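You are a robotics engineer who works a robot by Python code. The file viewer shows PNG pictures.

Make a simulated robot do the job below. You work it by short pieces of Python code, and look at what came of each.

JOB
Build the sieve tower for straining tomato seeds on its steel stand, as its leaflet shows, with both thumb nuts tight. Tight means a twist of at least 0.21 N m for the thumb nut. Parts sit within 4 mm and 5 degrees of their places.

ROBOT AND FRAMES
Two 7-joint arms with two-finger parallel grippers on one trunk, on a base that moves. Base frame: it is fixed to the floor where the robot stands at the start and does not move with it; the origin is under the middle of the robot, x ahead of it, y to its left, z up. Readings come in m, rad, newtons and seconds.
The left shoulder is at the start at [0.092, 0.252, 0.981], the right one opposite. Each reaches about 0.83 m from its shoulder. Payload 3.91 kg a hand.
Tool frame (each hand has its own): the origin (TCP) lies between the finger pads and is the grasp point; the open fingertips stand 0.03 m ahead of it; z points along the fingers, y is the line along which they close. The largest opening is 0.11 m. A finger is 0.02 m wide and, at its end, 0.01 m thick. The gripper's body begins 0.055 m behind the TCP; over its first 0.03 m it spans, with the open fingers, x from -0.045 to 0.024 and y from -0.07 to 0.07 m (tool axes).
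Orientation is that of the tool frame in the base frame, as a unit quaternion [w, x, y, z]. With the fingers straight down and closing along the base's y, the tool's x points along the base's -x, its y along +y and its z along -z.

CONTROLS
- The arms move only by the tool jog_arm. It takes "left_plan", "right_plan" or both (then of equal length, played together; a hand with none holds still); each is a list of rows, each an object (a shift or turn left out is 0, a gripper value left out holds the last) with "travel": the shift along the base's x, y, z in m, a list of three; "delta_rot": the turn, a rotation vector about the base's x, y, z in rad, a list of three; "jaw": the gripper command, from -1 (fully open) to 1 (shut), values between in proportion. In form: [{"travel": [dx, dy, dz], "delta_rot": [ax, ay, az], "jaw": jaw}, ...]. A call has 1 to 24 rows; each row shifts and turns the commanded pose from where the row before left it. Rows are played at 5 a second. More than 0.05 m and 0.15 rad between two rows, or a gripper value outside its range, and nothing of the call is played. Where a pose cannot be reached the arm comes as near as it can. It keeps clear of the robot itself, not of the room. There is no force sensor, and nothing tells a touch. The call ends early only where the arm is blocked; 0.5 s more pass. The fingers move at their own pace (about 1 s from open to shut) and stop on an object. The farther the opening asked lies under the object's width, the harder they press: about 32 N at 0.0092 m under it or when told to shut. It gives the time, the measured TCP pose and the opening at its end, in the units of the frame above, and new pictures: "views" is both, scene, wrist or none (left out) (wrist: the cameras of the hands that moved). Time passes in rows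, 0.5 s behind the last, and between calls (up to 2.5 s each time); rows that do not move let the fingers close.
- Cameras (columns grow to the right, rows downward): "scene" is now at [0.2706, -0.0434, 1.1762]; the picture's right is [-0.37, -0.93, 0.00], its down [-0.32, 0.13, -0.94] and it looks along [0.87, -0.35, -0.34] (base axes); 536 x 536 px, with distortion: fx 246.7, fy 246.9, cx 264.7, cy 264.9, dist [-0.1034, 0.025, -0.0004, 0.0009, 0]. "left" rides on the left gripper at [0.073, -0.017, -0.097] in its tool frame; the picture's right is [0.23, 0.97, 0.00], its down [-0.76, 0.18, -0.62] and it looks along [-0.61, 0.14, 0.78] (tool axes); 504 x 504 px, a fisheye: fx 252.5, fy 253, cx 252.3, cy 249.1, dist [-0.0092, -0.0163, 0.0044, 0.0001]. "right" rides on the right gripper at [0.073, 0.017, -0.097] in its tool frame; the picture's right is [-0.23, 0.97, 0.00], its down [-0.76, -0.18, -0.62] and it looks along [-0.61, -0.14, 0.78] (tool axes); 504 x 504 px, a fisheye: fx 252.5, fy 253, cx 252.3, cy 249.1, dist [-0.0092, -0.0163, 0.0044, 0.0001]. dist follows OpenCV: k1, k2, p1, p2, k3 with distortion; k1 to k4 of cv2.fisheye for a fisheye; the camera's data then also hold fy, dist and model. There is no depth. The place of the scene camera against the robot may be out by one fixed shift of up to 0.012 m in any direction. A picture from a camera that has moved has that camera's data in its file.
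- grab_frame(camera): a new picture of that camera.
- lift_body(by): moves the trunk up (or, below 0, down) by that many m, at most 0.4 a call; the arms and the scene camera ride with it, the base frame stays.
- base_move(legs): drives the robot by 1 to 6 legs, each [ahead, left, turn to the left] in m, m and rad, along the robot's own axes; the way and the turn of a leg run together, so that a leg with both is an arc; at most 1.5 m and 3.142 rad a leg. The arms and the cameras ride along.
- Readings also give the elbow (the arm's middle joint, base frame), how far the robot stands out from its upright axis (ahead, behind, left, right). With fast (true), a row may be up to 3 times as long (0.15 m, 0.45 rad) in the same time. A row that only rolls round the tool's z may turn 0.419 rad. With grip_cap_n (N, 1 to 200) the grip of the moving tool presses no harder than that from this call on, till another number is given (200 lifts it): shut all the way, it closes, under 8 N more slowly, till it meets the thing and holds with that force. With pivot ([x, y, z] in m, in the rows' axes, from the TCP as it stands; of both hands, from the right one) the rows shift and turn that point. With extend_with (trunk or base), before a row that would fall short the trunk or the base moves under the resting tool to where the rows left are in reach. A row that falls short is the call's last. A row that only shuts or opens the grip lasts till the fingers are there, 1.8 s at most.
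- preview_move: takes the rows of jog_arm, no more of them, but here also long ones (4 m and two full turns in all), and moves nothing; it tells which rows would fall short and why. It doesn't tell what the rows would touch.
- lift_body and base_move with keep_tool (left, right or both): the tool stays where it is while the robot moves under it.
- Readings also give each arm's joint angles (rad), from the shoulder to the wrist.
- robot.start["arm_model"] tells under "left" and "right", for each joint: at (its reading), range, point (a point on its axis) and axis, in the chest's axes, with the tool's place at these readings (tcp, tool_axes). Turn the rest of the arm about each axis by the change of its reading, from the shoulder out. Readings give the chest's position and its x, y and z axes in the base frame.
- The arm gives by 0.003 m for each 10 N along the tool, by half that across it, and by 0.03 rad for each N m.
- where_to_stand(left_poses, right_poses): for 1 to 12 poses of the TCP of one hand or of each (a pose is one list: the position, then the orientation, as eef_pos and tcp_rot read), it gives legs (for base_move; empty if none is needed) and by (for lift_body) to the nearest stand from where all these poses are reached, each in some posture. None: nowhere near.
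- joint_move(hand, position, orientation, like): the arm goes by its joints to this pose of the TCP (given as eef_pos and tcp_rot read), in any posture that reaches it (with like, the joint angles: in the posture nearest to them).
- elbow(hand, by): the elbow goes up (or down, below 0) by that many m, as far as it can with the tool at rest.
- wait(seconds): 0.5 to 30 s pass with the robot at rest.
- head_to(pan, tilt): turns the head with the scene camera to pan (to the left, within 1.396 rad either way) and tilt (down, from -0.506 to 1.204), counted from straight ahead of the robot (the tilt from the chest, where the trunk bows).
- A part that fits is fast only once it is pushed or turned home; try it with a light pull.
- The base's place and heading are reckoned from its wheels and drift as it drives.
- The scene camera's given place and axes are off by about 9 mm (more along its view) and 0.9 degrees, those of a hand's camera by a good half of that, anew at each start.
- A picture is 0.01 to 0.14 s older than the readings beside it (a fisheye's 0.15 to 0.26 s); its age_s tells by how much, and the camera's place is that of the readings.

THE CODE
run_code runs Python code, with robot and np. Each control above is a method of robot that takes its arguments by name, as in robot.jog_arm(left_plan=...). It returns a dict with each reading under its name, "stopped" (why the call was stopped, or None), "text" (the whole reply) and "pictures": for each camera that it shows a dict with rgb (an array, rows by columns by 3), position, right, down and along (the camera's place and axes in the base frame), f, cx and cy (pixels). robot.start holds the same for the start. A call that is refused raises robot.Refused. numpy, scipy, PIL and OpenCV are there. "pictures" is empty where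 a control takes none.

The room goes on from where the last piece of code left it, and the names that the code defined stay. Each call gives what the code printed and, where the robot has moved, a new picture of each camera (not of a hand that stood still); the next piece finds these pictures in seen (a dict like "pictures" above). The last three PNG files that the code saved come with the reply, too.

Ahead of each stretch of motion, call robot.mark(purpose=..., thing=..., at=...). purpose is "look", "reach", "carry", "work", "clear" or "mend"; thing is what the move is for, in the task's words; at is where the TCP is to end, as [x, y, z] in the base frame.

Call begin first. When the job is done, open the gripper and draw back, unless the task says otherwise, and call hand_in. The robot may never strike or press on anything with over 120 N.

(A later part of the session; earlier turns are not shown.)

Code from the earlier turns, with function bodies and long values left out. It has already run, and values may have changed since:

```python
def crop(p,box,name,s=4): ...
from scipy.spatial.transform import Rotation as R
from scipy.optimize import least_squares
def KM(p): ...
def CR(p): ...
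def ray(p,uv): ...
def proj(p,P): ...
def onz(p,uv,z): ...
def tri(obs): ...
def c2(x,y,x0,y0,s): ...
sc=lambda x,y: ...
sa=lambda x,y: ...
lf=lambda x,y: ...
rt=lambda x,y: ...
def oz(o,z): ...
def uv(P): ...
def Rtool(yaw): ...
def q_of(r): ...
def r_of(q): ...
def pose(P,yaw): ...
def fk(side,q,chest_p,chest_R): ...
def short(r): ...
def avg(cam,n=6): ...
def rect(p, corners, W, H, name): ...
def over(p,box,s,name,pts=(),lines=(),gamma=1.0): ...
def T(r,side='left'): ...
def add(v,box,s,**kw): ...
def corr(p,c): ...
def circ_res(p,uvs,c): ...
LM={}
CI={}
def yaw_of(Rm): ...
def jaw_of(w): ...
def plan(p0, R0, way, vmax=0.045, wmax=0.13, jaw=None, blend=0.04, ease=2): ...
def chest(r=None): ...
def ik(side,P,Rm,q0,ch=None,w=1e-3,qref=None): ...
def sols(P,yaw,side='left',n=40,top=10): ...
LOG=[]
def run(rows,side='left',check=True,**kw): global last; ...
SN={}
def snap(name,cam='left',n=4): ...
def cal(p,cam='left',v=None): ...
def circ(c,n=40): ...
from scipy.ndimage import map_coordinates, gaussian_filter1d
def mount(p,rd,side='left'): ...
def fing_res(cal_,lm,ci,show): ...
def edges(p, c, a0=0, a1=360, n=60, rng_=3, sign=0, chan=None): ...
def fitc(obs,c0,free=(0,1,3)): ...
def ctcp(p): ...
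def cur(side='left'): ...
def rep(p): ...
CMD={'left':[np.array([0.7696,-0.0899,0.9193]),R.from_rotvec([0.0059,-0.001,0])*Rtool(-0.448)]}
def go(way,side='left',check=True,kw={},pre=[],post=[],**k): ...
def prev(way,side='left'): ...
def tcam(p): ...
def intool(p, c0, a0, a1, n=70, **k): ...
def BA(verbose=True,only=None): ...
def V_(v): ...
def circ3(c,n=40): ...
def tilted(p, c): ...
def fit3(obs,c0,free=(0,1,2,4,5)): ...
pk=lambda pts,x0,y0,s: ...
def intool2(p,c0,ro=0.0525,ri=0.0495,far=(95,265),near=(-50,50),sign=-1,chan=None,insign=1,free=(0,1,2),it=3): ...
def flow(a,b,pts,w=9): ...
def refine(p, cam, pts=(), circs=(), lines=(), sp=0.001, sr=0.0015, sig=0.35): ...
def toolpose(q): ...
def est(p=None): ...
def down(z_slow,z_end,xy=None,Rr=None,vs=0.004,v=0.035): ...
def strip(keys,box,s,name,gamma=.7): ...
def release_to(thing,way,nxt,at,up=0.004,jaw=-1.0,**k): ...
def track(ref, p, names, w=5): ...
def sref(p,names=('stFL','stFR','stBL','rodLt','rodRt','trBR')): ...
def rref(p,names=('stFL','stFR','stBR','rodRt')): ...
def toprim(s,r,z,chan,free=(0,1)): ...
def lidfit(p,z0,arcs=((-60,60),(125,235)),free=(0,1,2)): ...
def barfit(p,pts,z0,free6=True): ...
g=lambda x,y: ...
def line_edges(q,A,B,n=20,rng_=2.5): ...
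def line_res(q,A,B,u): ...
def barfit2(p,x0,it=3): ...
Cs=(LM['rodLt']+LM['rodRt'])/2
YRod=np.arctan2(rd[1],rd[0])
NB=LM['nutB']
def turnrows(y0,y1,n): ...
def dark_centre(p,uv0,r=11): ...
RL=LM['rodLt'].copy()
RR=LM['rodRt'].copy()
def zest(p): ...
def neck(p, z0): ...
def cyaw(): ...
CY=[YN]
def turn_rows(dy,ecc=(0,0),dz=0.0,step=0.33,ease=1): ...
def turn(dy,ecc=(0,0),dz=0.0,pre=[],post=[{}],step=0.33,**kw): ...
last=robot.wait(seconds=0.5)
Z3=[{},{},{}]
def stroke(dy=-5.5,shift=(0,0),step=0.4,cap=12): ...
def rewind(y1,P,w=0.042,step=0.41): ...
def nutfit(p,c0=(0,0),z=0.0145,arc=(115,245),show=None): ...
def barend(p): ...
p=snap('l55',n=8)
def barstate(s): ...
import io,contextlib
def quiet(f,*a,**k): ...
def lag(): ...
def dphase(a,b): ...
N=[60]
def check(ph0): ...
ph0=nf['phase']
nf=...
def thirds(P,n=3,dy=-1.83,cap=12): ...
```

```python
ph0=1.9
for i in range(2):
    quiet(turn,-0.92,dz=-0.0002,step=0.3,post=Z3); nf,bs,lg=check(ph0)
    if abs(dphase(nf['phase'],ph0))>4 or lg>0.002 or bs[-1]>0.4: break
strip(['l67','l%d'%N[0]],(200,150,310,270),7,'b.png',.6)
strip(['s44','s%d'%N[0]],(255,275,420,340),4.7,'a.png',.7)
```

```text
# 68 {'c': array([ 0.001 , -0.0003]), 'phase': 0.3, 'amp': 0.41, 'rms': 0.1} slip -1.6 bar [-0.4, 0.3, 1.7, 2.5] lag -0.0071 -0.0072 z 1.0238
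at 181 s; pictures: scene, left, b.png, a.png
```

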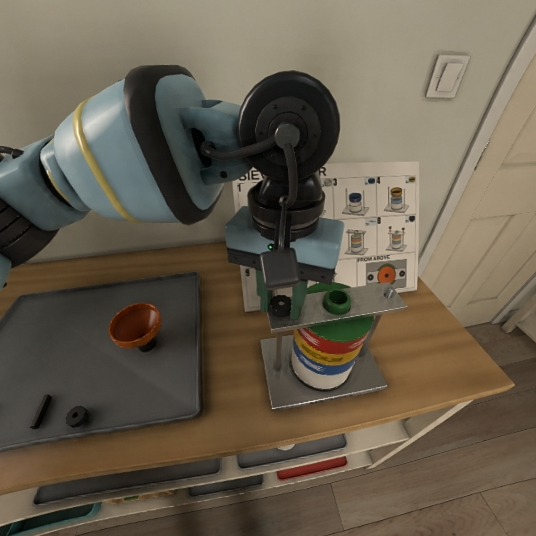

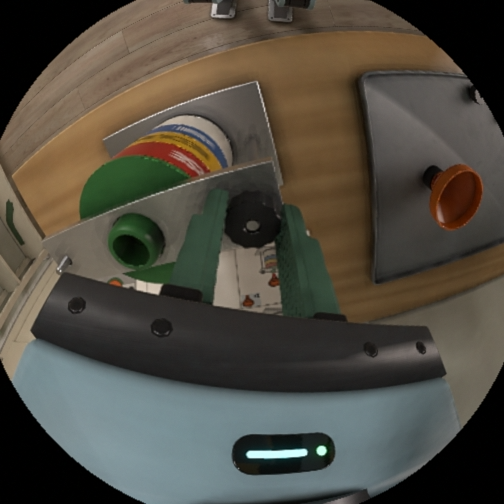

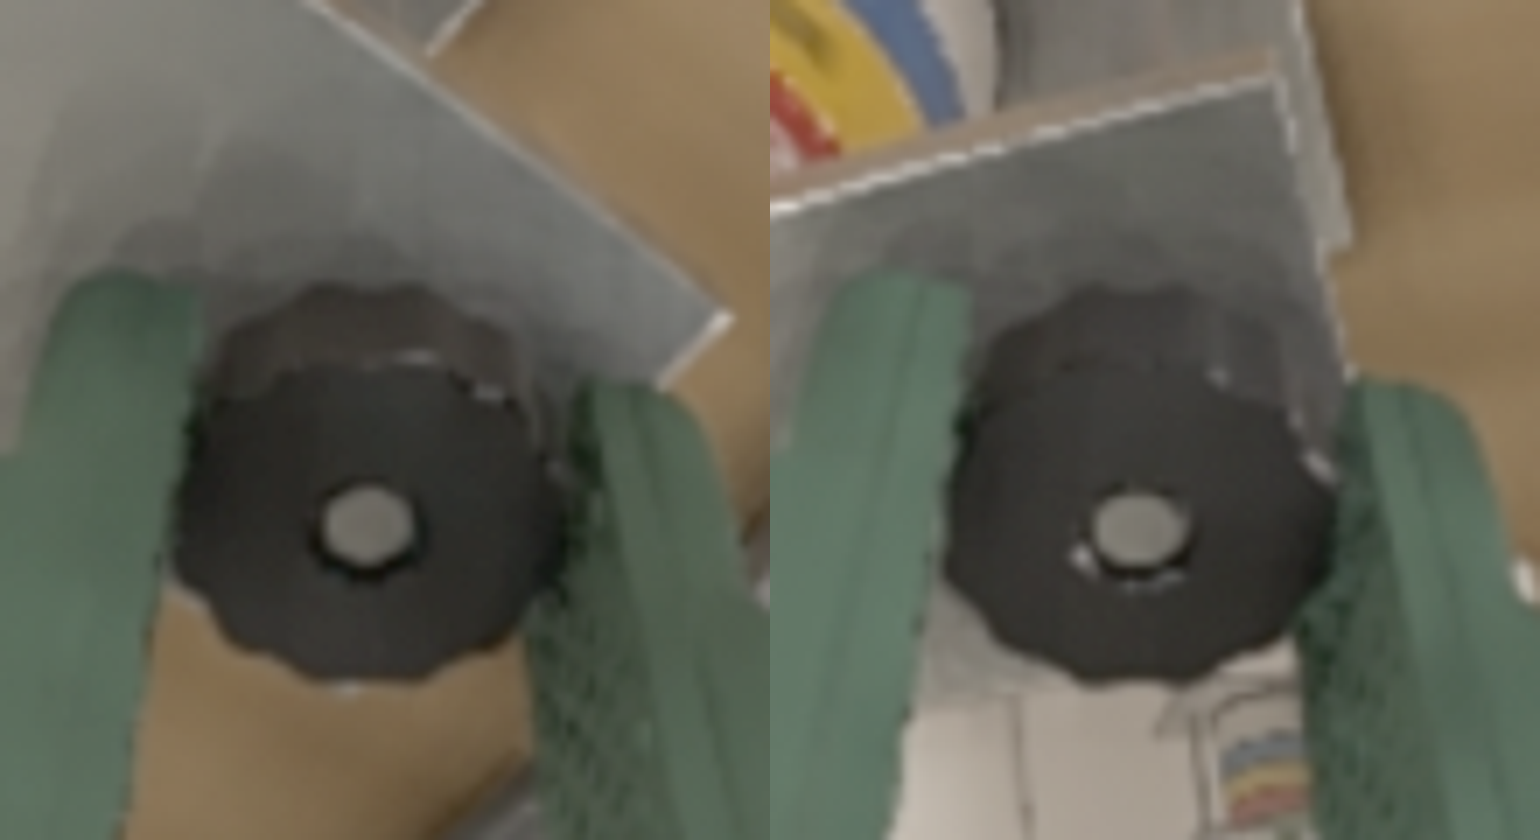

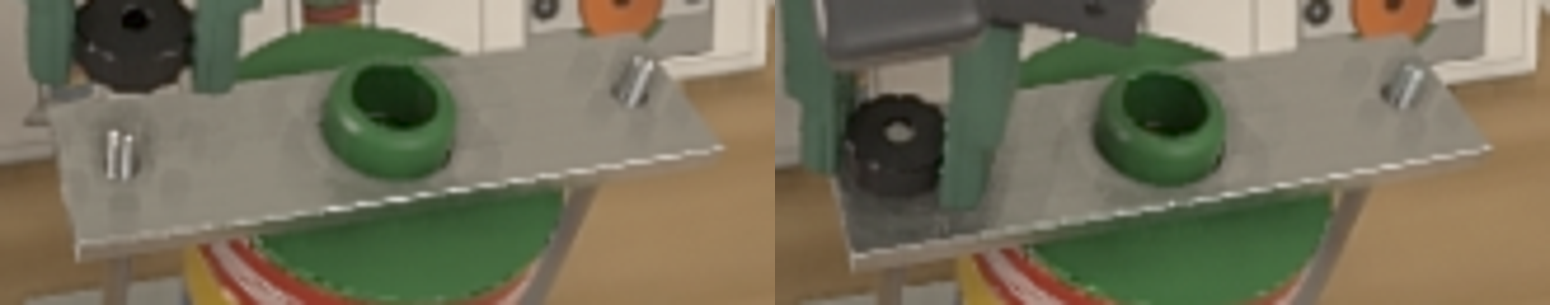

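```python
import inspect
print(CMD['left'][0], CY)
ps=robot.grab_frame(camera='scene')['pictures']['scene']
pl=robot.grab_frame(camera='left')['pictures']['left']
pr=robot.grab_frame(camera='right')['pictures']['right']
from PIL import Image
Image.fromarray(ps['rgb']).resize((1072,1072),Image.LANCZOS).save('a_scene.png')
Image.fromarray(pl['rgb']).resize((1008,1008),Image.LANCZOS).save('a_left.png')
Image.fromarray(pr['rgb']).resize((1008,1008),Image.LANCZOS).save('a_right.png')
```

```text
[ 0.5951 -0.5863  1.0241] [-0.6799999999999998]
at 181 s; pictures: a_scene.png, a_left.png, a_right.png
```

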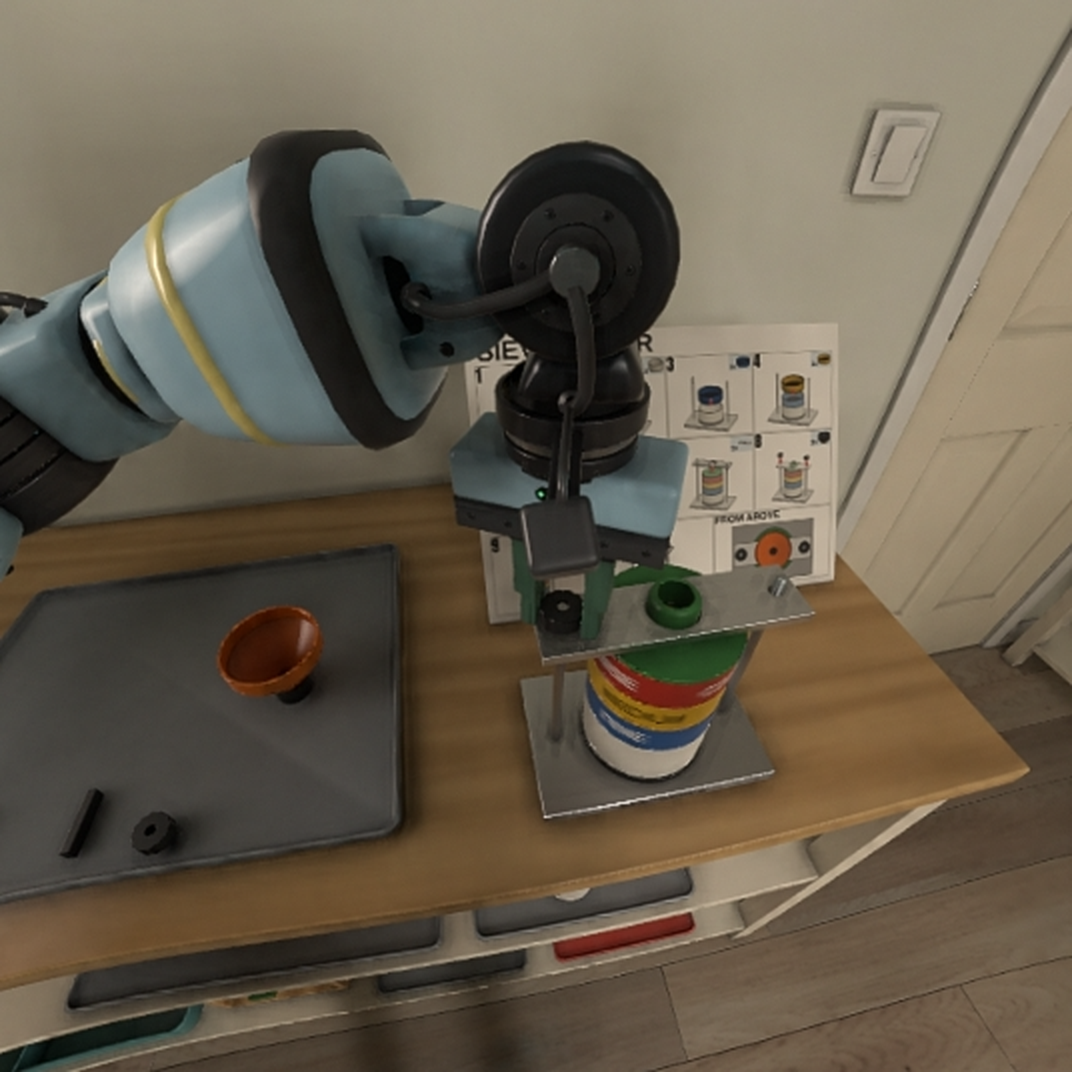

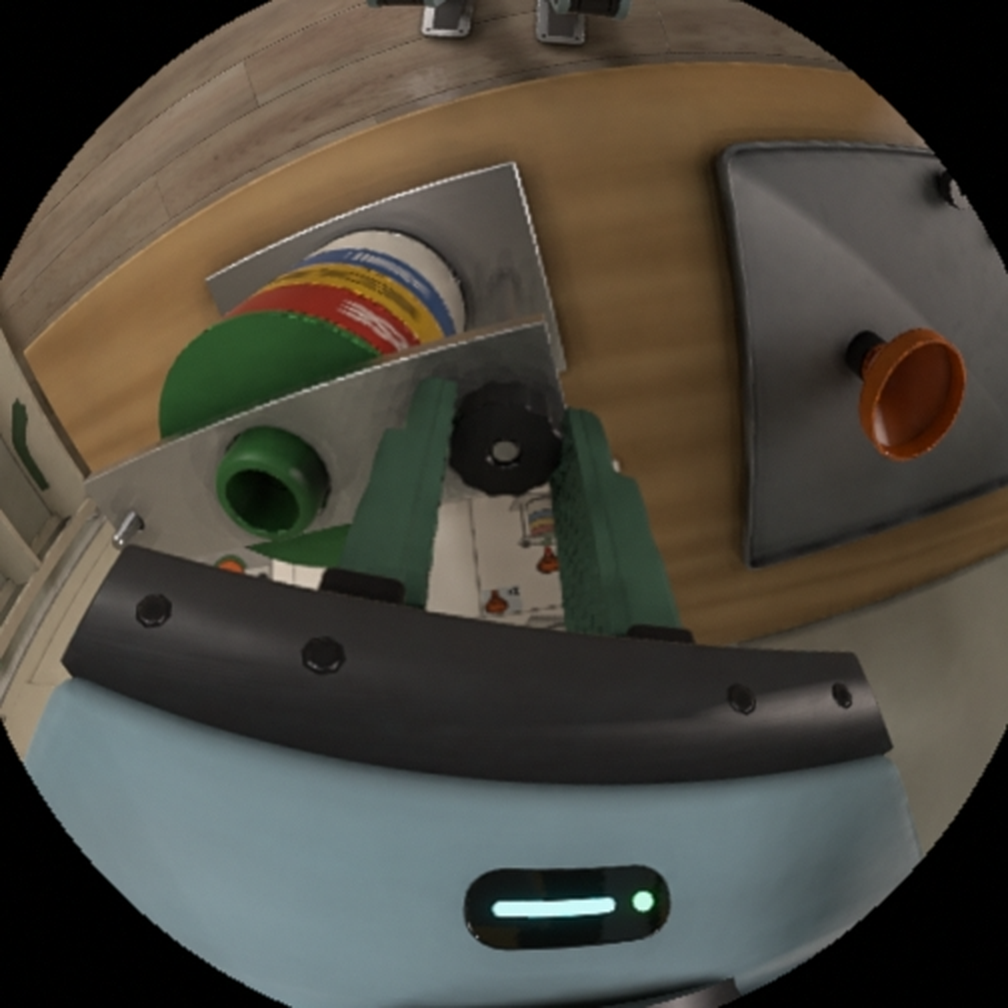

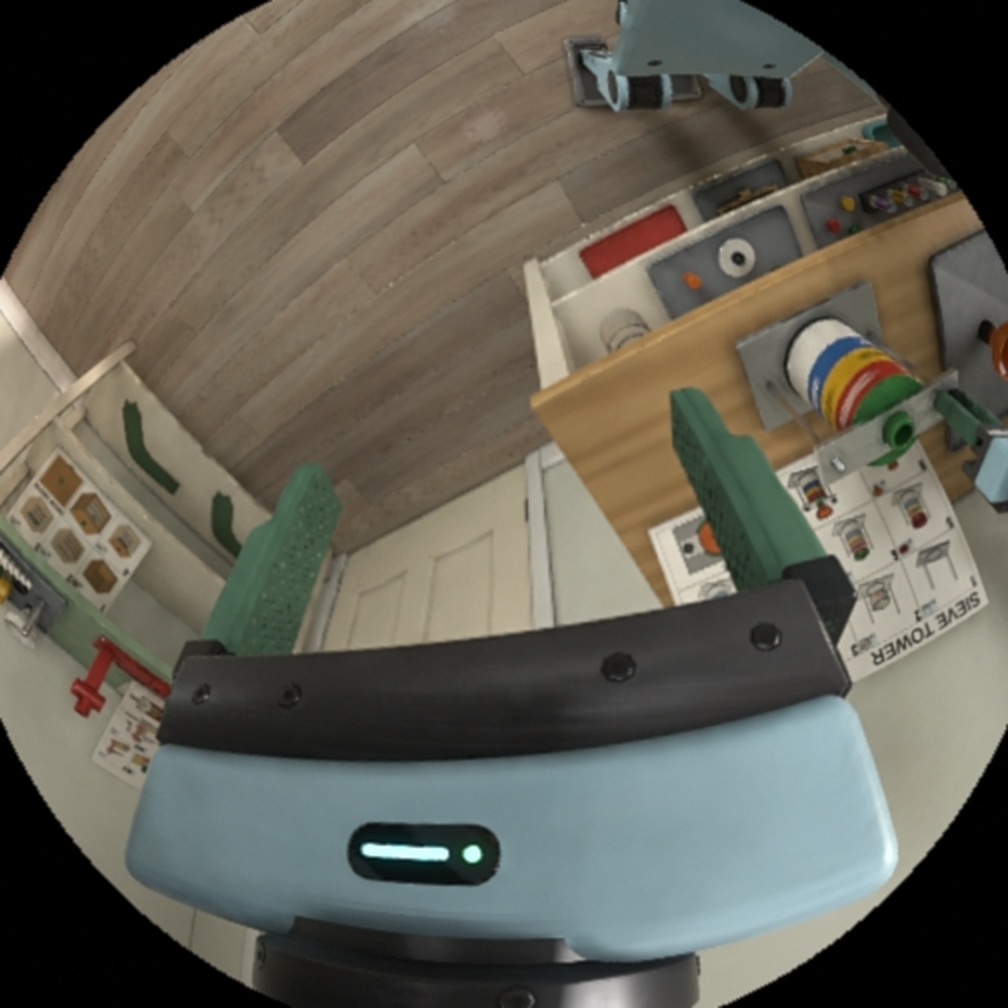

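```python
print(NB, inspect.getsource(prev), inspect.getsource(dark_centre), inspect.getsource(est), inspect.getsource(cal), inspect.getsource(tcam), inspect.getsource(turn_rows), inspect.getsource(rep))
p0,R0=CMD['left']
way=[(np.r_[p0[:2],1.07],Rtool(-0.2)),(np.array([0.608,-0.43,1.06]),Rtool(1.3)),(np.array([0.6212,-0.252,0.96]),Rtool(2.75)),(np.array([0.6212,-0.252,0.895]),Rtool(2.95))]
rows=plan(p0,R0,way,vmax=0.04,wmax=0.26,blend=0.03)
print(len(rows))
try:
    print(robot.preview_move(left_plan=rows+[{'travel':[0,0,-0.04]}])['text'])
except Exception as e: print(e)
```

```text
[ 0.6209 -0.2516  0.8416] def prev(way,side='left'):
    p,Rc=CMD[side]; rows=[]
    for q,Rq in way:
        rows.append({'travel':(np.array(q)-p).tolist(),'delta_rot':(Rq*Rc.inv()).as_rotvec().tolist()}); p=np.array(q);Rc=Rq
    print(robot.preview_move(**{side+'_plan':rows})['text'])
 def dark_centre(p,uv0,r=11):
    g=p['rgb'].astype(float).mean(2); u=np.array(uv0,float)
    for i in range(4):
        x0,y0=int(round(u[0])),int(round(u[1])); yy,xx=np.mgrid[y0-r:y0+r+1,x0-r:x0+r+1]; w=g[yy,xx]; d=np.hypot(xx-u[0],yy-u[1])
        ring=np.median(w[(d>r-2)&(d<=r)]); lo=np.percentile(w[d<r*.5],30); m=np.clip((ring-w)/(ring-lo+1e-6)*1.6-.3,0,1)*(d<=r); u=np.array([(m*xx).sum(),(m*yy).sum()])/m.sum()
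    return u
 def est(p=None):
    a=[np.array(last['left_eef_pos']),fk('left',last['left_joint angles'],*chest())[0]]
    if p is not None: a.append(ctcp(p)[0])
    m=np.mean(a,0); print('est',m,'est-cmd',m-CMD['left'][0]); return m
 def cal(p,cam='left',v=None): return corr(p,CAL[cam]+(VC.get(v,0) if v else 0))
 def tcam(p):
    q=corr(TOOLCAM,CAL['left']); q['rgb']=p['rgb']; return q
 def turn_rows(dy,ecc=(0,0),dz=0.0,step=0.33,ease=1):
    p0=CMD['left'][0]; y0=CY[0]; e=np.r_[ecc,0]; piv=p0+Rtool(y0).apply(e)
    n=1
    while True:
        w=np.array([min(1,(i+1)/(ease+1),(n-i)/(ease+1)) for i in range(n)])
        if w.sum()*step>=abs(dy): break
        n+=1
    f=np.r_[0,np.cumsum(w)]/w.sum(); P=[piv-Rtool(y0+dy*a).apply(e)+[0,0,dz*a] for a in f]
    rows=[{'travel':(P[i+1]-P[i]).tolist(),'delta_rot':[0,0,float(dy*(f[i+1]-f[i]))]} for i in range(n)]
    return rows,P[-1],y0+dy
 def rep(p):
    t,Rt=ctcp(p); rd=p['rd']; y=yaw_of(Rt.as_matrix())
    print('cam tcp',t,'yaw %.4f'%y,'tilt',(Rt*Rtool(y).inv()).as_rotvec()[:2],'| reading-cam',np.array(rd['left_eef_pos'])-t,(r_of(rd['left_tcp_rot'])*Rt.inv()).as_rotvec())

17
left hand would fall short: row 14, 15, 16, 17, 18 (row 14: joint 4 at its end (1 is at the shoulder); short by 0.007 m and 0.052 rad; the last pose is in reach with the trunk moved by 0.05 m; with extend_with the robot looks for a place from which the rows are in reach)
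at 181 s; pictures: scene
```

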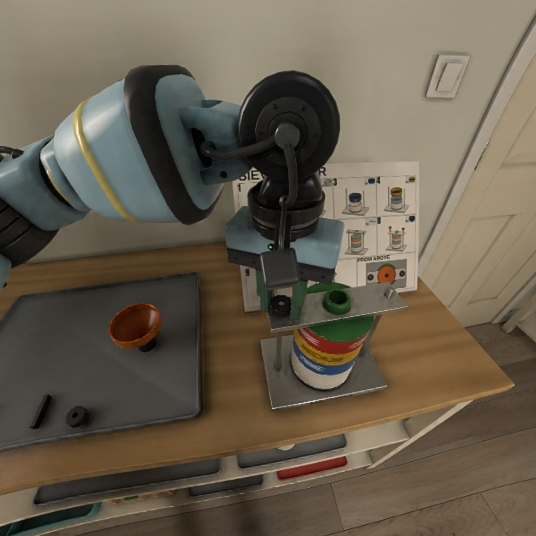

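```python
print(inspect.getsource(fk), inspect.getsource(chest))
am=robot.start['arm_model']['left']; print(am)
print(last['text'])
def q_of(Rr):
    x,y,z,w=Rr.as_quat(); return [w,x,y,z]
for yaw in (-0.19,2.95):
    for zs in ([0.855],[0.855,0.9],[0.855,0.9,0.96]):
        print(yaw,zs,robot.where_to_stand(left_poses=[[0.6212,-0.252,z]+q_of(Rtool(yaw)) for z in zs])['text'])
```

```text
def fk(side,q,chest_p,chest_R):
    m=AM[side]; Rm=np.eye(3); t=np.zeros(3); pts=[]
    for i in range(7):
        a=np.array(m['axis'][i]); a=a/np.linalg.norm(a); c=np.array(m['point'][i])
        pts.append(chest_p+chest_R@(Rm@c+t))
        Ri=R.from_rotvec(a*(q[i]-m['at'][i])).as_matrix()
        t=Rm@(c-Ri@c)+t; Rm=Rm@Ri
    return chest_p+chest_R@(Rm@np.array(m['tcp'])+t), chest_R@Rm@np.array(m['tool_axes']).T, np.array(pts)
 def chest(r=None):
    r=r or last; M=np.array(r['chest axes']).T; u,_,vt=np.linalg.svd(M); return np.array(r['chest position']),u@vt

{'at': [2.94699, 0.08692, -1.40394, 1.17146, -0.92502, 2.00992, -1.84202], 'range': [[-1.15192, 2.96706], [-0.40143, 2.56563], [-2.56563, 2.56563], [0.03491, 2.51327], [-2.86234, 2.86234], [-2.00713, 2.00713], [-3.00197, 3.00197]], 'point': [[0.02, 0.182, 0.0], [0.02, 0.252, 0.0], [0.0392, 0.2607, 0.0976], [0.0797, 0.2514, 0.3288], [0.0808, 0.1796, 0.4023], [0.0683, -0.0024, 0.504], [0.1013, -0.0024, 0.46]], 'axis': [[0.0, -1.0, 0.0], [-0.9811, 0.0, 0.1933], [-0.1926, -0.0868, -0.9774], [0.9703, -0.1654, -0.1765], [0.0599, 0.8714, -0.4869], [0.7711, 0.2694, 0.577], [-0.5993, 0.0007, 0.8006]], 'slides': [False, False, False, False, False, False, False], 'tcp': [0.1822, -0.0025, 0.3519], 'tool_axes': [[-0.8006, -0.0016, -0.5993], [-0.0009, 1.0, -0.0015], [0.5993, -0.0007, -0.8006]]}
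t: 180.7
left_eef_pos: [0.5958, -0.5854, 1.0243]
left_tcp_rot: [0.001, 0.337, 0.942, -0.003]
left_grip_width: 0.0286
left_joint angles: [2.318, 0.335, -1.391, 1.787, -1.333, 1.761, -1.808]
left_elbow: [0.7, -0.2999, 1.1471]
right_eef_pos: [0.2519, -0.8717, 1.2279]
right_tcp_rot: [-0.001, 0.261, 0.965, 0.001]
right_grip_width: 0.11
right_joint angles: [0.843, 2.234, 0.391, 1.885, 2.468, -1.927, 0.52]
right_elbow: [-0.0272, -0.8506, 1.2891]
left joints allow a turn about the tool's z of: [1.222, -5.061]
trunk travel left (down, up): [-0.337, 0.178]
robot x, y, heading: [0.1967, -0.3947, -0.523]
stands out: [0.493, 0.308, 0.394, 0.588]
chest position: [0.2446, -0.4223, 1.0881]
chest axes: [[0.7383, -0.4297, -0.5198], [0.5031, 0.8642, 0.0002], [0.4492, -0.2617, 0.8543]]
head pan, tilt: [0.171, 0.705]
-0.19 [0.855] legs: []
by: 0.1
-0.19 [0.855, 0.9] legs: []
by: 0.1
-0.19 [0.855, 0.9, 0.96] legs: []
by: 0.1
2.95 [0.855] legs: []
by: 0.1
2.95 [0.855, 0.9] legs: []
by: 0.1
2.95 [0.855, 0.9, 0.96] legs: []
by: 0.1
at 181 s; pictures: scene
```

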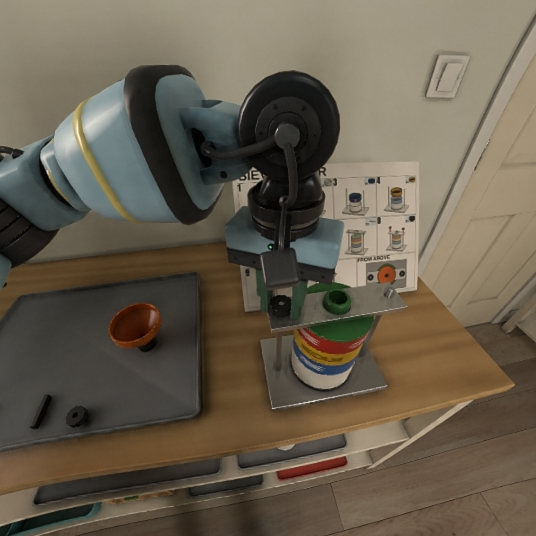

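```python
poses=[[0.6212,-0.252,z]+q_of(Rtool(2.95)) for z in (0.855,0.92)]
poses+=[[RR[0],RR[1],z]+q_of(Rtool(y)) for z in (1.024,1.08) for y in (3.9,-1.6)]
poses+=[[RL[0],RL[1],1.024]+q_of(Rtool(1.0))]
poses+=[[0.7342,-0.3623,z]+q_of(Rtool(0.0)) for z in (0.89,1.0)]
poses+=[[0.582,-0.6615,z]+q_of(Rtool(-0.19)) for z in (1.05,1.14)]
print(robot.where_to_stand(left_poses=poses)['text'])
for yaw in (-0.19,):
    way=[(np.r_[p0[:2],1.07],Rtool(-0.6)),(np.array([0.63,-0.43,1.0]),Rtool(-0.4)),(np.array([0.63,-0.27,0.89]),Rtool(yaw)),(np.array([0.6212,-0.252,0.875]),Rtool(yaw)),(np.array([0.6212,-0.252,0.855]),Rtool(yaw))]
    prev(way)
print([ (k,v['rd']['left_eef_pos'],v['rd']['left_joint angles']) for k,v in SN.items() if 'rd' in v and v['rd']['left_eef_pos'][2]<0.91][-6:])
```

```text
legs: [[0.0, -0.15, 0.0]]
by: 0.0
left hand would fall short: row 3, 4, 5 (row 3: joint 4 at its end (1 is at the shoulder); short by 0.013 m and 0.017 rad; the last pose is in reach with the trunk moved by 0.05 m; with extend_with the robot looks for a place from which the rows are in reach)
[('s33', [0.6595, -0.1366, 0.8922], [2.407, 1.927, -1.763, 2.41, -1.578, 1.696, -0.705]), ('l34', [0.661, -0.1373, 0.8641], [2.356, 1.925, -1.817, 2.412, -1.646, 1.613, -0.703]), ('l35', [0.6605, -0.1389, 0.8981], [2.381, 1.915, -1.703, 2.412, -1.548, 1.707, -0.695]), ('l41', [0.6356, -0.2953, 0.8876], [2.267, 1.36, -1.714, 2.487, -1.553, 1.545, 0.422]), ('l42', [0.6392, -0.2989, 0.8551], [2.251, 1.335, -1.827, 2.47, -1.655, 1.466, 0.431]), ('l43', [0.6377, -0.2965, 0.8553], [2.251, 1.346, -1.827, 2.473, -1.655, 1.466, 0.426])]
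at 181 s; pictures: scene
```

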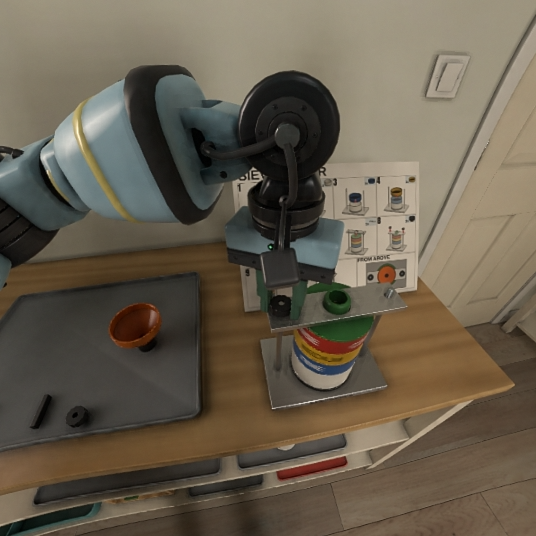

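```python
B=[[0.6212,-0.252,z]+q_of(Rtool(2.95)) for z in (0.855,0.92)]
Rr_=[[RR[0],RR[1],z]+q_of(Rtool(y)) for z in (1.024,1.07) for y in (3.9,1.0,-1.6)]
F=[[0.7342,-0.3623,z]+q_of(Rtool(0.0)) for z in (0.89,1.0)]
Nk=[[0.582,-0.6615,z]+q_of(Rtool(-0.19)) for z in (1.05,1.14)]
for n,ps_ in (('B+RR',B+Rr_),('B+F',B+F),('B+Nk',B+Nk),('Nk',Nk),('F+Nk',F+Nk),('RR',Rr_)):
    print(n,robot.where_to_stand(left_poses=ps_)['text'].replace('\n',' '))
print(robot.start['chest position'],robot.start['chest axes'],robot.start['trunk travel left (down, up)'])
seenz=set()
for r in LOG:
    k=round(r['chest position'][2],2)
    if k not in seenz: seenz.add(k); print(r['t'],r['chest position'],r['chest axes'],r['robot x, y, heading'])
```

```text
B+RR legs: [[0.0, -0.15, 0.0]] by: 0.0
B+F legs: [] by: 0.1
B+Nk legs: [[0.0, -0.075, 0.0]] by: 0.0
Nk legs: [[0.0, -0.075, 0.0]] by: 0.0
F+Nk legs: [[0.0, -0.075, 0.0]] by: 0.0
RR legs: [[0.0, -0.15, 0.0]] by: 0.0
[0.0765, 0.0011, 0.9923] [[0.8009, 0.0, -0.5988], [0.0, 1.0, 0.0], [0.5988, 0.0, 0.8009]] [-0.239, 0.275]
10.7 [0.2434, -0.4219, 1.0828] [[0.7362, -0.4287, -0.5236], [0.5031, 0.8642, 0.0], [0.4525, -0.2635, 0.8519]] [0.1967, -0.3947, -0.523]
37.1 [0.2436, -0.4212, 1.086] [[0.7375, -0.4293, -0.5213], [0.5031, 0.8642, 0.0001], [0.4505, -0.2623, 0.8534]] [0.1967, -0.3947, -0.523]
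at 181 s; pictures: scene
```

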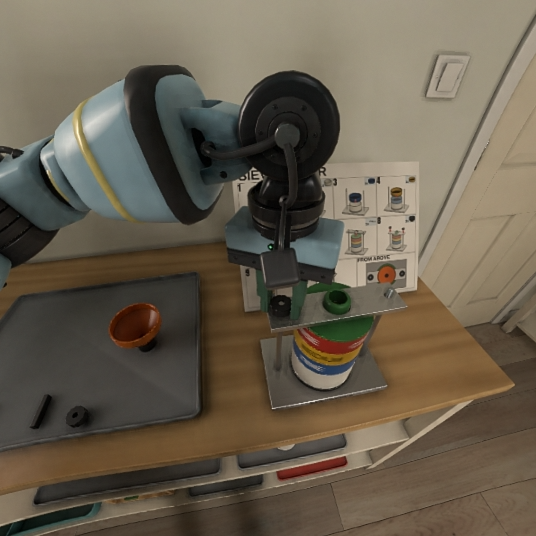

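```python
lim=np.array(am['range'])
def chest_at(dl,dy=0.0):
    cp,cR=chest(); h=-0.523; fw=np.array([np.cos(h),np.sin(h),0]); lf=np.array([-np.sin(h),np.cos(h),0])
    bow0=np.arcsin(0.5198); bow=bow0-dl*(np.arcsin(.5988)-np.arcsin(.5236))/0.0905*1.1
    return cp+fw*(-0.25*dl)+lf*dy+[0,0,dl], R.from_rotvec(lf*(bow-bow0)).as_matrix()@cR
def ikm(p,yaw,cp,cR,q0):
    Rt=Rtool(yaw); best=None
    def f(q):
        t,Rm,_=fk('left',q,cp,cR); m=np.minimum(q-lim[:,0],lim[:,1]-q)
        return np.r_[(t-p)*1000,(R.from_matrix(Rm)*Rt.inv()).as_rotvec()*300,np.maximum(0,0.35-m[:6])*0.5]
    s=least_squares(f,np.clip(q0,lim[:,0]+1e-3,lim[:,1]-1e-3),bounds=(lim[:,0],lim[:,1])); q=s.x
    return q.round(2),round(float(np.linalg.norm(s.fun[:6])),1),np.minimum(q-lim[:,0],lim[:,1]-q)[:6].min().round(2)
qn=np.array([2.318,0.335,-1.391,1.787,-1.333,1.761,0])
for dl,dy in ((0,0),(0.07,0),(0.1,0),(0,-0.1),(0,-0.15)):
    cp,cR=chest_at(dl,dy); print('lift',dl,'side',dy)
    for n,p,y in (('B',[0.6212,-0.252,0.855],0.5),('Bh',[0.6212,-0.252,0.91],0.5),('RR',[*RR[:2],1.024],1.0),('RRh',[*RR[:2],1.08],1.0),('Nk',[0.582,-0.6615,1.14],1.0),('F',[0.7342,-0.3623,0.9],1.0)):
        print('  ',n,*ikm(np.array(p),y,cp,cR,qn))
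print(onz(cal(pr,'right'),np.array([[66,425],[118,640],[40,450],[190,540],[250,530]])/2*1.0,0.83))
```

```text
lift 0 side 0
   B [ 2.66  1.51 -2.28  2.51 -1.66  1.45 -1.11] 13.1 0.0
   Bh [ 2.86  1.51 -2.23  2.51 -1.46  1.59 -1.12] 14.1 0.0
   RR [ 2.43 -0.15 -1.57  1.13 -1.27  1.66 -0.32] 0.0 0.25
   RRh [ 2.6  -0.18 -1.66  1.01 -1.07  1.67 -0.41] 0.0 0.22
   Nk [ 2.7   0.06 -1.59  1.27 -1.01  1.75 -0.35] 0.0 0.26
   F [ 2.07  1.1  -1.47  2.07 -1.57  1.63 -0.64] 0.0 0.38
lift 0.07 side 0
   B [ 2.06  1.44 -2.03  2.45 -1.91  1.3  -1.06] 0.0 0.06
   Bh [ 2.44  1.47 -2.19  2.5  -1.73  1.41 -1.08] 0.0 0.01
   RR [ 2.19 -0.15 -1.57  1.13 -1.43  1.61 -0.33] 0.0 0.25
   RRh [ 2.31 -0.17 -1.57  1.07 -1.31  1.66 -0.37] 0.0 0.24
   Nk [ 2.48  0.08 -1.61  1.37 -1.14  1.66 -0.32] 0.0 0.35
   F [ 1.89  1.06 -1.57  1.99 -1.69  1.48 -0.68] 0.0 0.52
lift 0.1 side 0
   B [ 1.87  1.39 -1.96  2.38 -1.98  1.24 -1.05] 0.0 0.13
   Bh [ 2.12  1.44 -2.02  2.46 -1.82  1.35 -1.08] 0.0 0.06
   RR [ 2.08 -0.15 -1.57  1.11 -1.5   1.59 -0.35] 0.0 0.25
   RRh [ 2.21 -0.17 -1.57  1.07 -1.38  1.64 -0.38] 0.0 0.24
   Nk [ 2.35  0.09 -1.58  1.39 -1.23  1.66 -0.3 ] 0.0 0.35
   F [ 1.83  1.03 -1.62  1.94 -1.73  1.41 -0.69] 0.0 0.58
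lift 0 side -0.1
   B [ 2.43  1.82 -1.96  2.39 -1.69  1.57 -1.53] 0.0 0.12
   Bh [ 2.23  1.81 -1.58  2.4  -1.52  1.66 -1.52] 0.0 0.12
   RR [ 2.42  0.16 -1.56  1.47 -1.27  1.66 -0.29] 0.0 0.35
   RRh [ 2.6   0.14 -1.64  1.38 -1.1   1.66 -0.37] 0.0 0.35
   Nk [ 2.71  0.34 -1.6   1.52 -1.02  1.76 -0.39] 0.0 0.25
   F [ 2.06  1.3  -1.47  1.98 -1.56  1.62 -0.94] 0.0 0.39
lift 0 side -0.15
   B [ 2.39  1.89 -1.9   2.27 -1.68  1.57 -1.72] 0.0 0.24
   Bh [ 2.2   1.88 -1.56  2.28 -1.53  1.66 -1.71] 0.0 0.24
   RR [ 2.43  0.31 -1.57  1.59 -1.27  1.66 -0.32] 0.0 0.35
   RRh [ 2.61  0.28 -1.65  1.5  -1.1   1.66 -0.39] 0.0 0.35
   Nk [ 2.72  0.48 -1.61  1.61 -1.02  1.78 -0.44] 0.0 0.23
   F [ 2.1   1.38 -1.51  1.89 -1.56  1.61 -1.1 ] 0.0 0.4
[[-0.0766 -1.4703  0.83  ]
 [ 0.1709 -2.0369  0.83  ]
 [-0.1216 -1.5757  0.83  ]
 [ 0.2043 -1.5012  0.83  ]
 [ 0.2718 -1.3927  0.83  ]]
at 181 s; pictures: none, as the robot has not moved
```

```python
way=[(np.r_[p0[:2],1.07],Rtool(0.5)),(np.r_[Cs[:2],1.08],Rtool(2.2)),(np.r_[RR[:2],1.07],Rtool(3.9)),(np.r_[RR[:2],1.024],Rtool(3.9)),(np.r_[RR[:2],1.024],Rtool(2.0)),(np.r_[RR[:2],1.024],Rtool(0.2)),(np.r_[RR[:2],1.024],Rtool(-1.6))]
prev(way)
# how much further out does it reach (margin)?
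for d in (0.02,0.04,0.06):
    e=np.array([0.35,-0.94,0])*d
    prev([(np.r_[p0[:2],1.07],Rtool(0.5)),(np.r_[RR[:2],1.07]+e,Rtool(1.0)),(np.r_[RR[:2],1.024]+e,Rtool(1.0)),(np.r_[RR[:2],0.93]+e,Rtool(1.0))])
```

```text
every row is in reach
left hand would fall short: row 2, 3 (row 2: the arm would meet the robot's body; short by 0.022 m and 0.07 rad; another posture of the arm reaches the last pose; with extend_with the robot looks for a place from which the rows are in reach)
left hand would fall short: row 2, 3, 4 (row 2: the arm would meet the robot's body; short by 0.04 m and 0.105 rad; the last pose is in reach with the trunk moved by 0.05 m; with extend_with the robot looks for a place from which the rows are in reach)
left hand would fall short: row 2, 3, 4 (row 2: the arm would meet the robot's body; short by 0.058 m and 0.14 rad; no clear posture reaches the last pose from here; it does with the base 0.1 m ahead and 0.0 to the left; it does with the tool turned by [-0.14, -0.227, 0.0] rad about the base axes; with extend_with the robot looks for a place from which the rows are in reach)
at 181 s; pictures: scene
```

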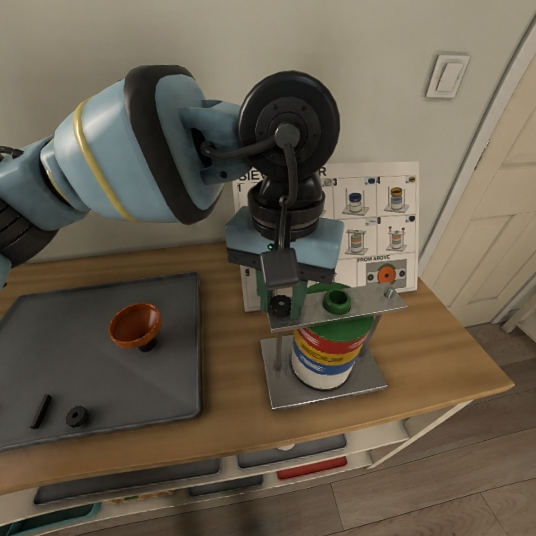

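```python
robot.mark(purpose='clear',thing='first thumb nut',at=[0.595,-0.586,1.07])
p0,R0=CMD['left']
go([(np.r_[p0[:2],1.07],Rtool(-0.2))],pre=[{'jaw':jaw_of(0.046)}],vmax=0.025,ease=1); CY[0]=-0.2
s_a=snap('s_pre','scene',6); l_a=snap('l_pre','left',6)
robot.mark(purpose='reach',thing='second thumb nut',at=[0.6212,-0.252,0.855])
last=robot.base_move(legs=[[0.0,-0.15,0.0]],keep_tool='left'); LOG.append(last); print(last['text'])
s_b=snap('s_post','scene',6); l_b=snap('l_post','left',6)
```

```text
t 182.6 p [ 0.5946 -0.5845  1.0695] yaw -0.200 tilt [-0.0002 -0.002 ] w 0.0456 q [2.477, 0.326, -1.45, 1.714, -1.194, 1.747, -1.372] chest [0.2442, -0.4219, 1.0885]
t: 186.2
left_eef_pos: [0.5958, -0.5821, 1.0704]
left_tcp_rot: [0.001, 0.101, 0.995, 0.001]
left_grip_width: 0.0456
left_joint angles: [2.436, 0.742, -1.405, 1.922, -1.206, 1.84, -1.567]
left_elbow: [0.6295, -0.29, 1.168]
right_eef_pos: [0.1763, -0.9969, 1.2293]
right_tcp_rot: [0.0, 0.261, 0.965, 0.001]
right_grip_width: 0.11
right_joint angles: [0.841, 2.231, 0.387, 1.892, 2.464, -1.922, 0.522]
right_elbow: [-0.1027, -0.9778, 1.2929]
trunk travel left (down, up): [-0.344, 0.171]
robot x, y, heading: [0.123, -0.5204, -0.527]
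stands out: [0.491, 0.308, 0.523, 0.589]
chest position: [0.1696, -0.5474, 1.0892]
chest axes: [[0.7398, -0.4302, -0.5173], [0.5028, 0.8644, 0.0003], [0.4471, -0.2603, 0.8558]]
head pan, tilt: [0.171, 0.705]
at 186 s; pictures: scene, right, left
```

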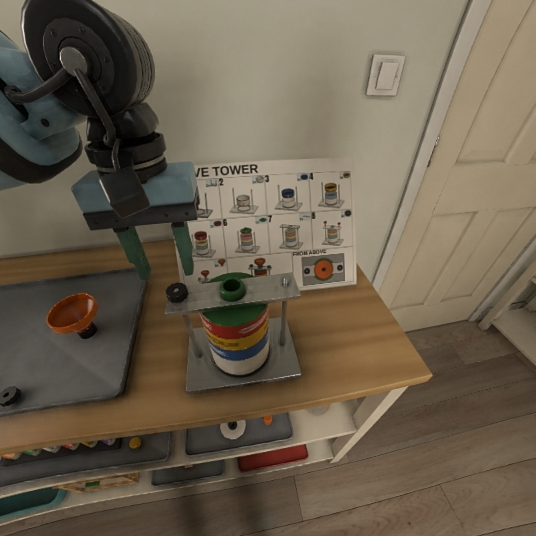

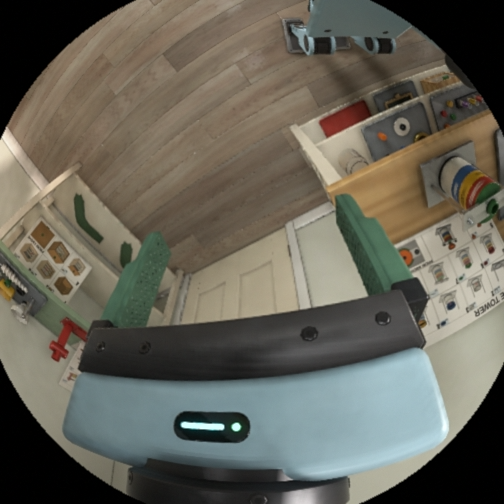

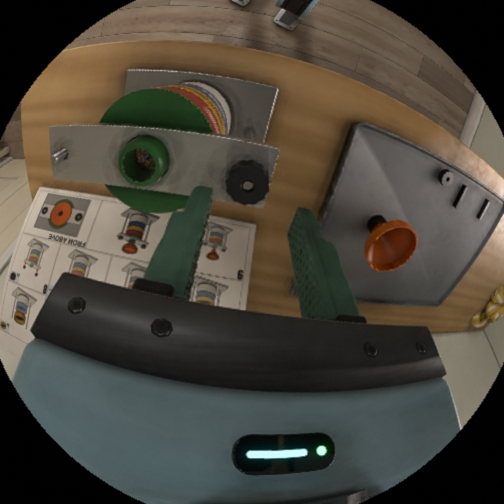

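```python
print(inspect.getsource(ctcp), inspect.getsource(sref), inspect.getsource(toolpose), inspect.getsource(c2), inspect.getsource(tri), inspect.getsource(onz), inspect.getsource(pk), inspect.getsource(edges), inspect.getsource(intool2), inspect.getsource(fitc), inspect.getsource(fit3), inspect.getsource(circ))
print({k:np.round(v,4) for k,v in LM.items()}); print(CI)
rep(l_a); rep(l_b)
```

```text
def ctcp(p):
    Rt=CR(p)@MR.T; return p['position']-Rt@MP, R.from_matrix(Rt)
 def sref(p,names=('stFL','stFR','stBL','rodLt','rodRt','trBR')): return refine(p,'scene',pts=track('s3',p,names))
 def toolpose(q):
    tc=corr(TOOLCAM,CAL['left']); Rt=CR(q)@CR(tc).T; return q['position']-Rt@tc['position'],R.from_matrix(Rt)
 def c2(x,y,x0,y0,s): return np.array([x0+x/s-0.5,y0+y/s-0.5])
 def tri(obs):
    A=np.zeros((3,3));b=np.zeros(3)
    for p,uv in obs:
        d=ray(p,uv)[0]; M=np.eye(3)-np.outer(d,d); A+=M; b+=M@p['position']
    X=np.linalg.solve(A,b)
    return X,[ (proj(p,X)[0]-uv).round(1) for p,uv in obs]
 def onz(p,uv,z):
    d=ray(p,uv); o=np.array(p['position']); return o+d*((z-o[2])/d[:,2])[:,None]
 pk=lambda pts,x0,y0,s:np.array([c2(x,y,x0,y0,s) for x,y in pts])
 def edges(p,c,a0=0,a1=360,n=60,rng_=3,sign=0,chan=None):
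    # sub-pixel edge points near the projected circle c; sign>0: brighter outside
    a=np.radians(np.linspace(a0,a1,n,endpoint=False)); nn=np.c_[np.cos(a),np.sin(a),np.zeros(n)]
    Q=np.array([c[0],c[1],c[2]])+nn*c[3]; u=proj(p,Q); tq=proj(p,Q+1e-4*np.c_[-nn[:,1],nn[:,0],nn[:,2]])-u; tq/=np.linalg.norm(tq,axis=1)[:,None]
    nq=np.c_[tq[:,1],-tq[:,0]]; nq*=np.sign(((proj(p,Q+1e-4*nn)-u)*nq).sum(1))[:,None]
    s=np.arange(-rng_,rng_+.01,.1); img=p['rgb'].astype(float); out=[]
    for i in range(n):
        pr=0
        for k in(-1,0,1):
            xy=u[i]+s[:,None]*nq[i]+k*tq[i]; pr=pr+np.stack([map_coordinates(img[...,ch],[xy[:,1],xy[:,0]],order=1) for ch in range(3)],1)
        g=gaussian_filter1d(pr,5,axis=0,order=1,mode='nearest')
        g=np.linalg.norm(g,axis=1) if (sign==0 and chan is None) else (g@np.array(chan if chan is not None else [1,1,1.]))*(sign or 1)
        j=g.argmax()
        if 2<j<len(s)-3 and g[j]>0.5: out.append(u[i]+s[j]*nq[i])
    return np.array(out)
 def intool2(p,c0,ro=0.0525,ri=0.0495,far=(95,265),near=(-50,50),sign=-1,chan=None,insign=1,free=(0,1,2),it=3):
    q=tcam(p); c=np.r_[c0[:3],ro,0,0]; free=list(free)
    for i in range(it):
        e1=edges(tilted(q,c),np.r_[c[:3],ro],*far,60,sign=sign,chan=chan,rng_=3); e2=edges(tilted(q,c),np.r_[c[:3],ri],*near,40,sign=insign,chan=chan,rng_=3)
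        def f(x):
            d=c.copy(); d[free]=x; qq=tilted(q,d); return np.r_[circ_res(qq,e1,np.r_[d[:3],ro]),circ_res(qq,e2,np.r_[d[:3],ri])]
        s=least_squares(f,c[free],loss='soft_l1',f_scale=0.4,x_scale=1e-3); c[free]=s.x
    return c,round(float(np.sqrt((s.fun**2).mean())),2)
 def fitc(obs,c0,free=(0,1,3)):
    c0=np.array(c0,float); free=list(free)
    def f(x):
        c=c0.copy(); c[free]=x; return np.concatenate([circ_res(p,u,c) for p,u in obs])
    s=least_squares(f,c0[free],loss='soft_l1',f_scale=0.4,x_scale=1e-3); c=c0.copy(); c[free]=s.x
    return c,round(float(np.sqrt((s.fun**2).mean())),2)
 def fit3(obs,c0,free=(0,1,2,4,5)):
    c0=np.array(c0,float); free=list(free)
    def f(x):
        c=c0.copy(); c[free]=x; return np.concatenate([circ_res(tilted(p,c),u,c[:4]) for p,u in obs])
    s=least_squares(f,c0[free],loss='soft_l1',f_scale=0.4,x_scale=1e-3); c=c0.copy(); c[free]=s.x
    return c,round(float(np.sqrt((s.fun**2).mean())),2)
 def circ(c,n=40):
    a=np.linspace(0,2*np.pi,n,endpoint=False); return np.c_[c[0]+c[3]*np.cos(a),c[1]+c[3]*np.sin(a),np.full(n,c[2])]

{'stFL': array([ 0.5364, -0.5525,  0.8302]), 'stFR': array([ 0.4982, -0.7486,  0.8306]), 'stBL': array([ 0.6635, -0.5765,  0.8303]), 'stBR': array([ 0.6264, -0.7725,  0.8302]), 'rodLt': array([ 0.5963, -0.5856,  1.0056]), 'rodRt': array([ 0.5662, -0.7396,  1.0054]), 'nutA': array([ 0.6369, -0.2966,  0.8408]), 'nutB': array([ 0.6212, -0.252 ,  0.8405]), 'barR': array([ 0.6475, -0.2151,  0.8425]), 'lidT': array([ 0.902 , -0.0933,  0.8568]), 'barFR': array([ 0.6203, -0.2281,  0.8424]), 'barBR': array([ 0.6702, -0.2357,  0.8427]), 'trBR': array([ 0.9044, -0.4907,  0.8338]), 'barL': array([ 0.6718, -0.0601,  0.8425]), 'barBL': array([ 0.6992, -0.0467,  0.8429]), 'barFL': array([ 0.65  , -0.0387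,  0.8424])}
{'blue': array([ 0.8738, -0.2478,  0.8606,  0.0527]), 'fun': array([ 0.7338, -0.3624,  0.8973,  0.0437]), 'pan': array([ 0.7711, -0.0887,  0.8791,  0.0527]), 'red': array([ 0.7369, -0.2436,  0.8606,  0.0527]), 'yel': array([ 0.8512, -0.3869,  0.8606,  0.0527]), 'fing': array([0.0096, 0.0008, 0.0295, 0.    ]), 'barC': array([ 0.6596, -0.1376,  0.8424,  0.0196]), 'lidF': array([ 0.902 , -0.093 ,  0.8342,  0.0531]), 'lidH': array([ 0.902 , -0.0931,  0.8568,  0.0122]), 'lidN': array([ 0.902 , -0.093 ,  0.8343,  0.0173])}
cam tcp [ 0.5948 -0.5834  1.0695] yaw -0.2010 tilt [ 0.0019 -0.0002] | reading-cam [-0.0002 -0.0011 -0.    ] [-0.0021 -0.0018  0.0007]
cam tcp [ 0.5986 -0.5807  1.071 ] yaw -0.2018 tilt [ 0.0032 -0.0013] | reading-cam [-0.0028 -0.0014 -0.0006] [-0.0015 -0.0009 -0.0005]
at 186 s; pictures: none, as the robot has not moved
```

```python
import cv2
r_=robot.grab_frame(camera='left'); print(r_['text'])
A=cal(l_a); Bq=cal(l_b)
ga=cv2.cvtColor(l_a['rgb'].astype(np.uint8),cv2.COLOR_RGB2GRAY); gb=cv2.cvtColor(l_b['rgb'].astype(np.uint8),cv2.COLOR_RGB2GRAY)
pts={'rodL':np.r_[RL[:2],1.0065],'rodR':np.r_[RR[:2],1.0055],'stFL':LM['stFL'],'stFR':LM['stFR'],'nutB':LM['nutB'],'fun':CI['fun'][:3],'neck':np.r_[0.582,-0.6615,1.006],'trBR':LM['trBR']}
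for k,P in pts.items():
    u=proj(A,P[None]).astype(np.float32); u1=proj(Bq,P[None]).astype(np.float32)
    w=31 if k in('fun','neck','rodL') else 17
    v,st,er=cv2.calcOpticalFlowPyrLK(ga,gb,u.copy(),u1.copy(),winSize=(w,w),maxLevel=2,flags=cv2.OPTFLOW_USE_INITIAL_FLOW)
    print(k,u,v,(onz(Bq,v.astype(float),P[2])[0]-P).round(4))
over(Bq,(20,40,504,330),2.4,'a.png',pts=np.array(list(pts.values())),lines=[circ(np.r_[RL[:2],1.0075,0.0145]),circ(CI['fun']),circ(np.r_[LM['nutB'],0.0145],16)],gamma=.7)
over(A,(20,40,504,330),2.4,'b.png',pts=np.array(list(pts.values())),lines=[circ(np.r_[RL[:2],1.0075,0.0145]),circ(CI['fun']),circ(np.r_[LM['nutB'],0.0145],16)],gamma=.7)
```

```text
taken
rodL [[248.3855 188.6438]] [[245.1848 185.1103]] [0.002  0.0005 0.    ]
rodR [[ 55.0282 161.1401]] [[ 53.4677 157.6335]] [0.0009 0.0007 0.    ]
stFL [[278.3261  89.7731]] [[219.823   64.1207]] [-0.0283 -0.0701  0.    ]
stFR [[127.8316  70.6085]] [[160.2931  45.5765]] [-0.024   0.0495  0.    ]
nutB [[446.9925 180.3529]] [[445.8062 179.7536]] [0.0044 0.0015 0.    ]
fun [[392.4948 251.7892]] [[414.9821 222.4147]] [-0.0503  0.0236  0.    ]
neck [[139.4104 170.3161]] [[136.0495 167.5271]] [ 0.0021 -0.0002  0.    ]
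trBR [[291.782  295.5479]] [[291.1472 294.0493]] [0.0018 0.0013 0.    ]
at 186 s; pictures: a.png, b.png
```

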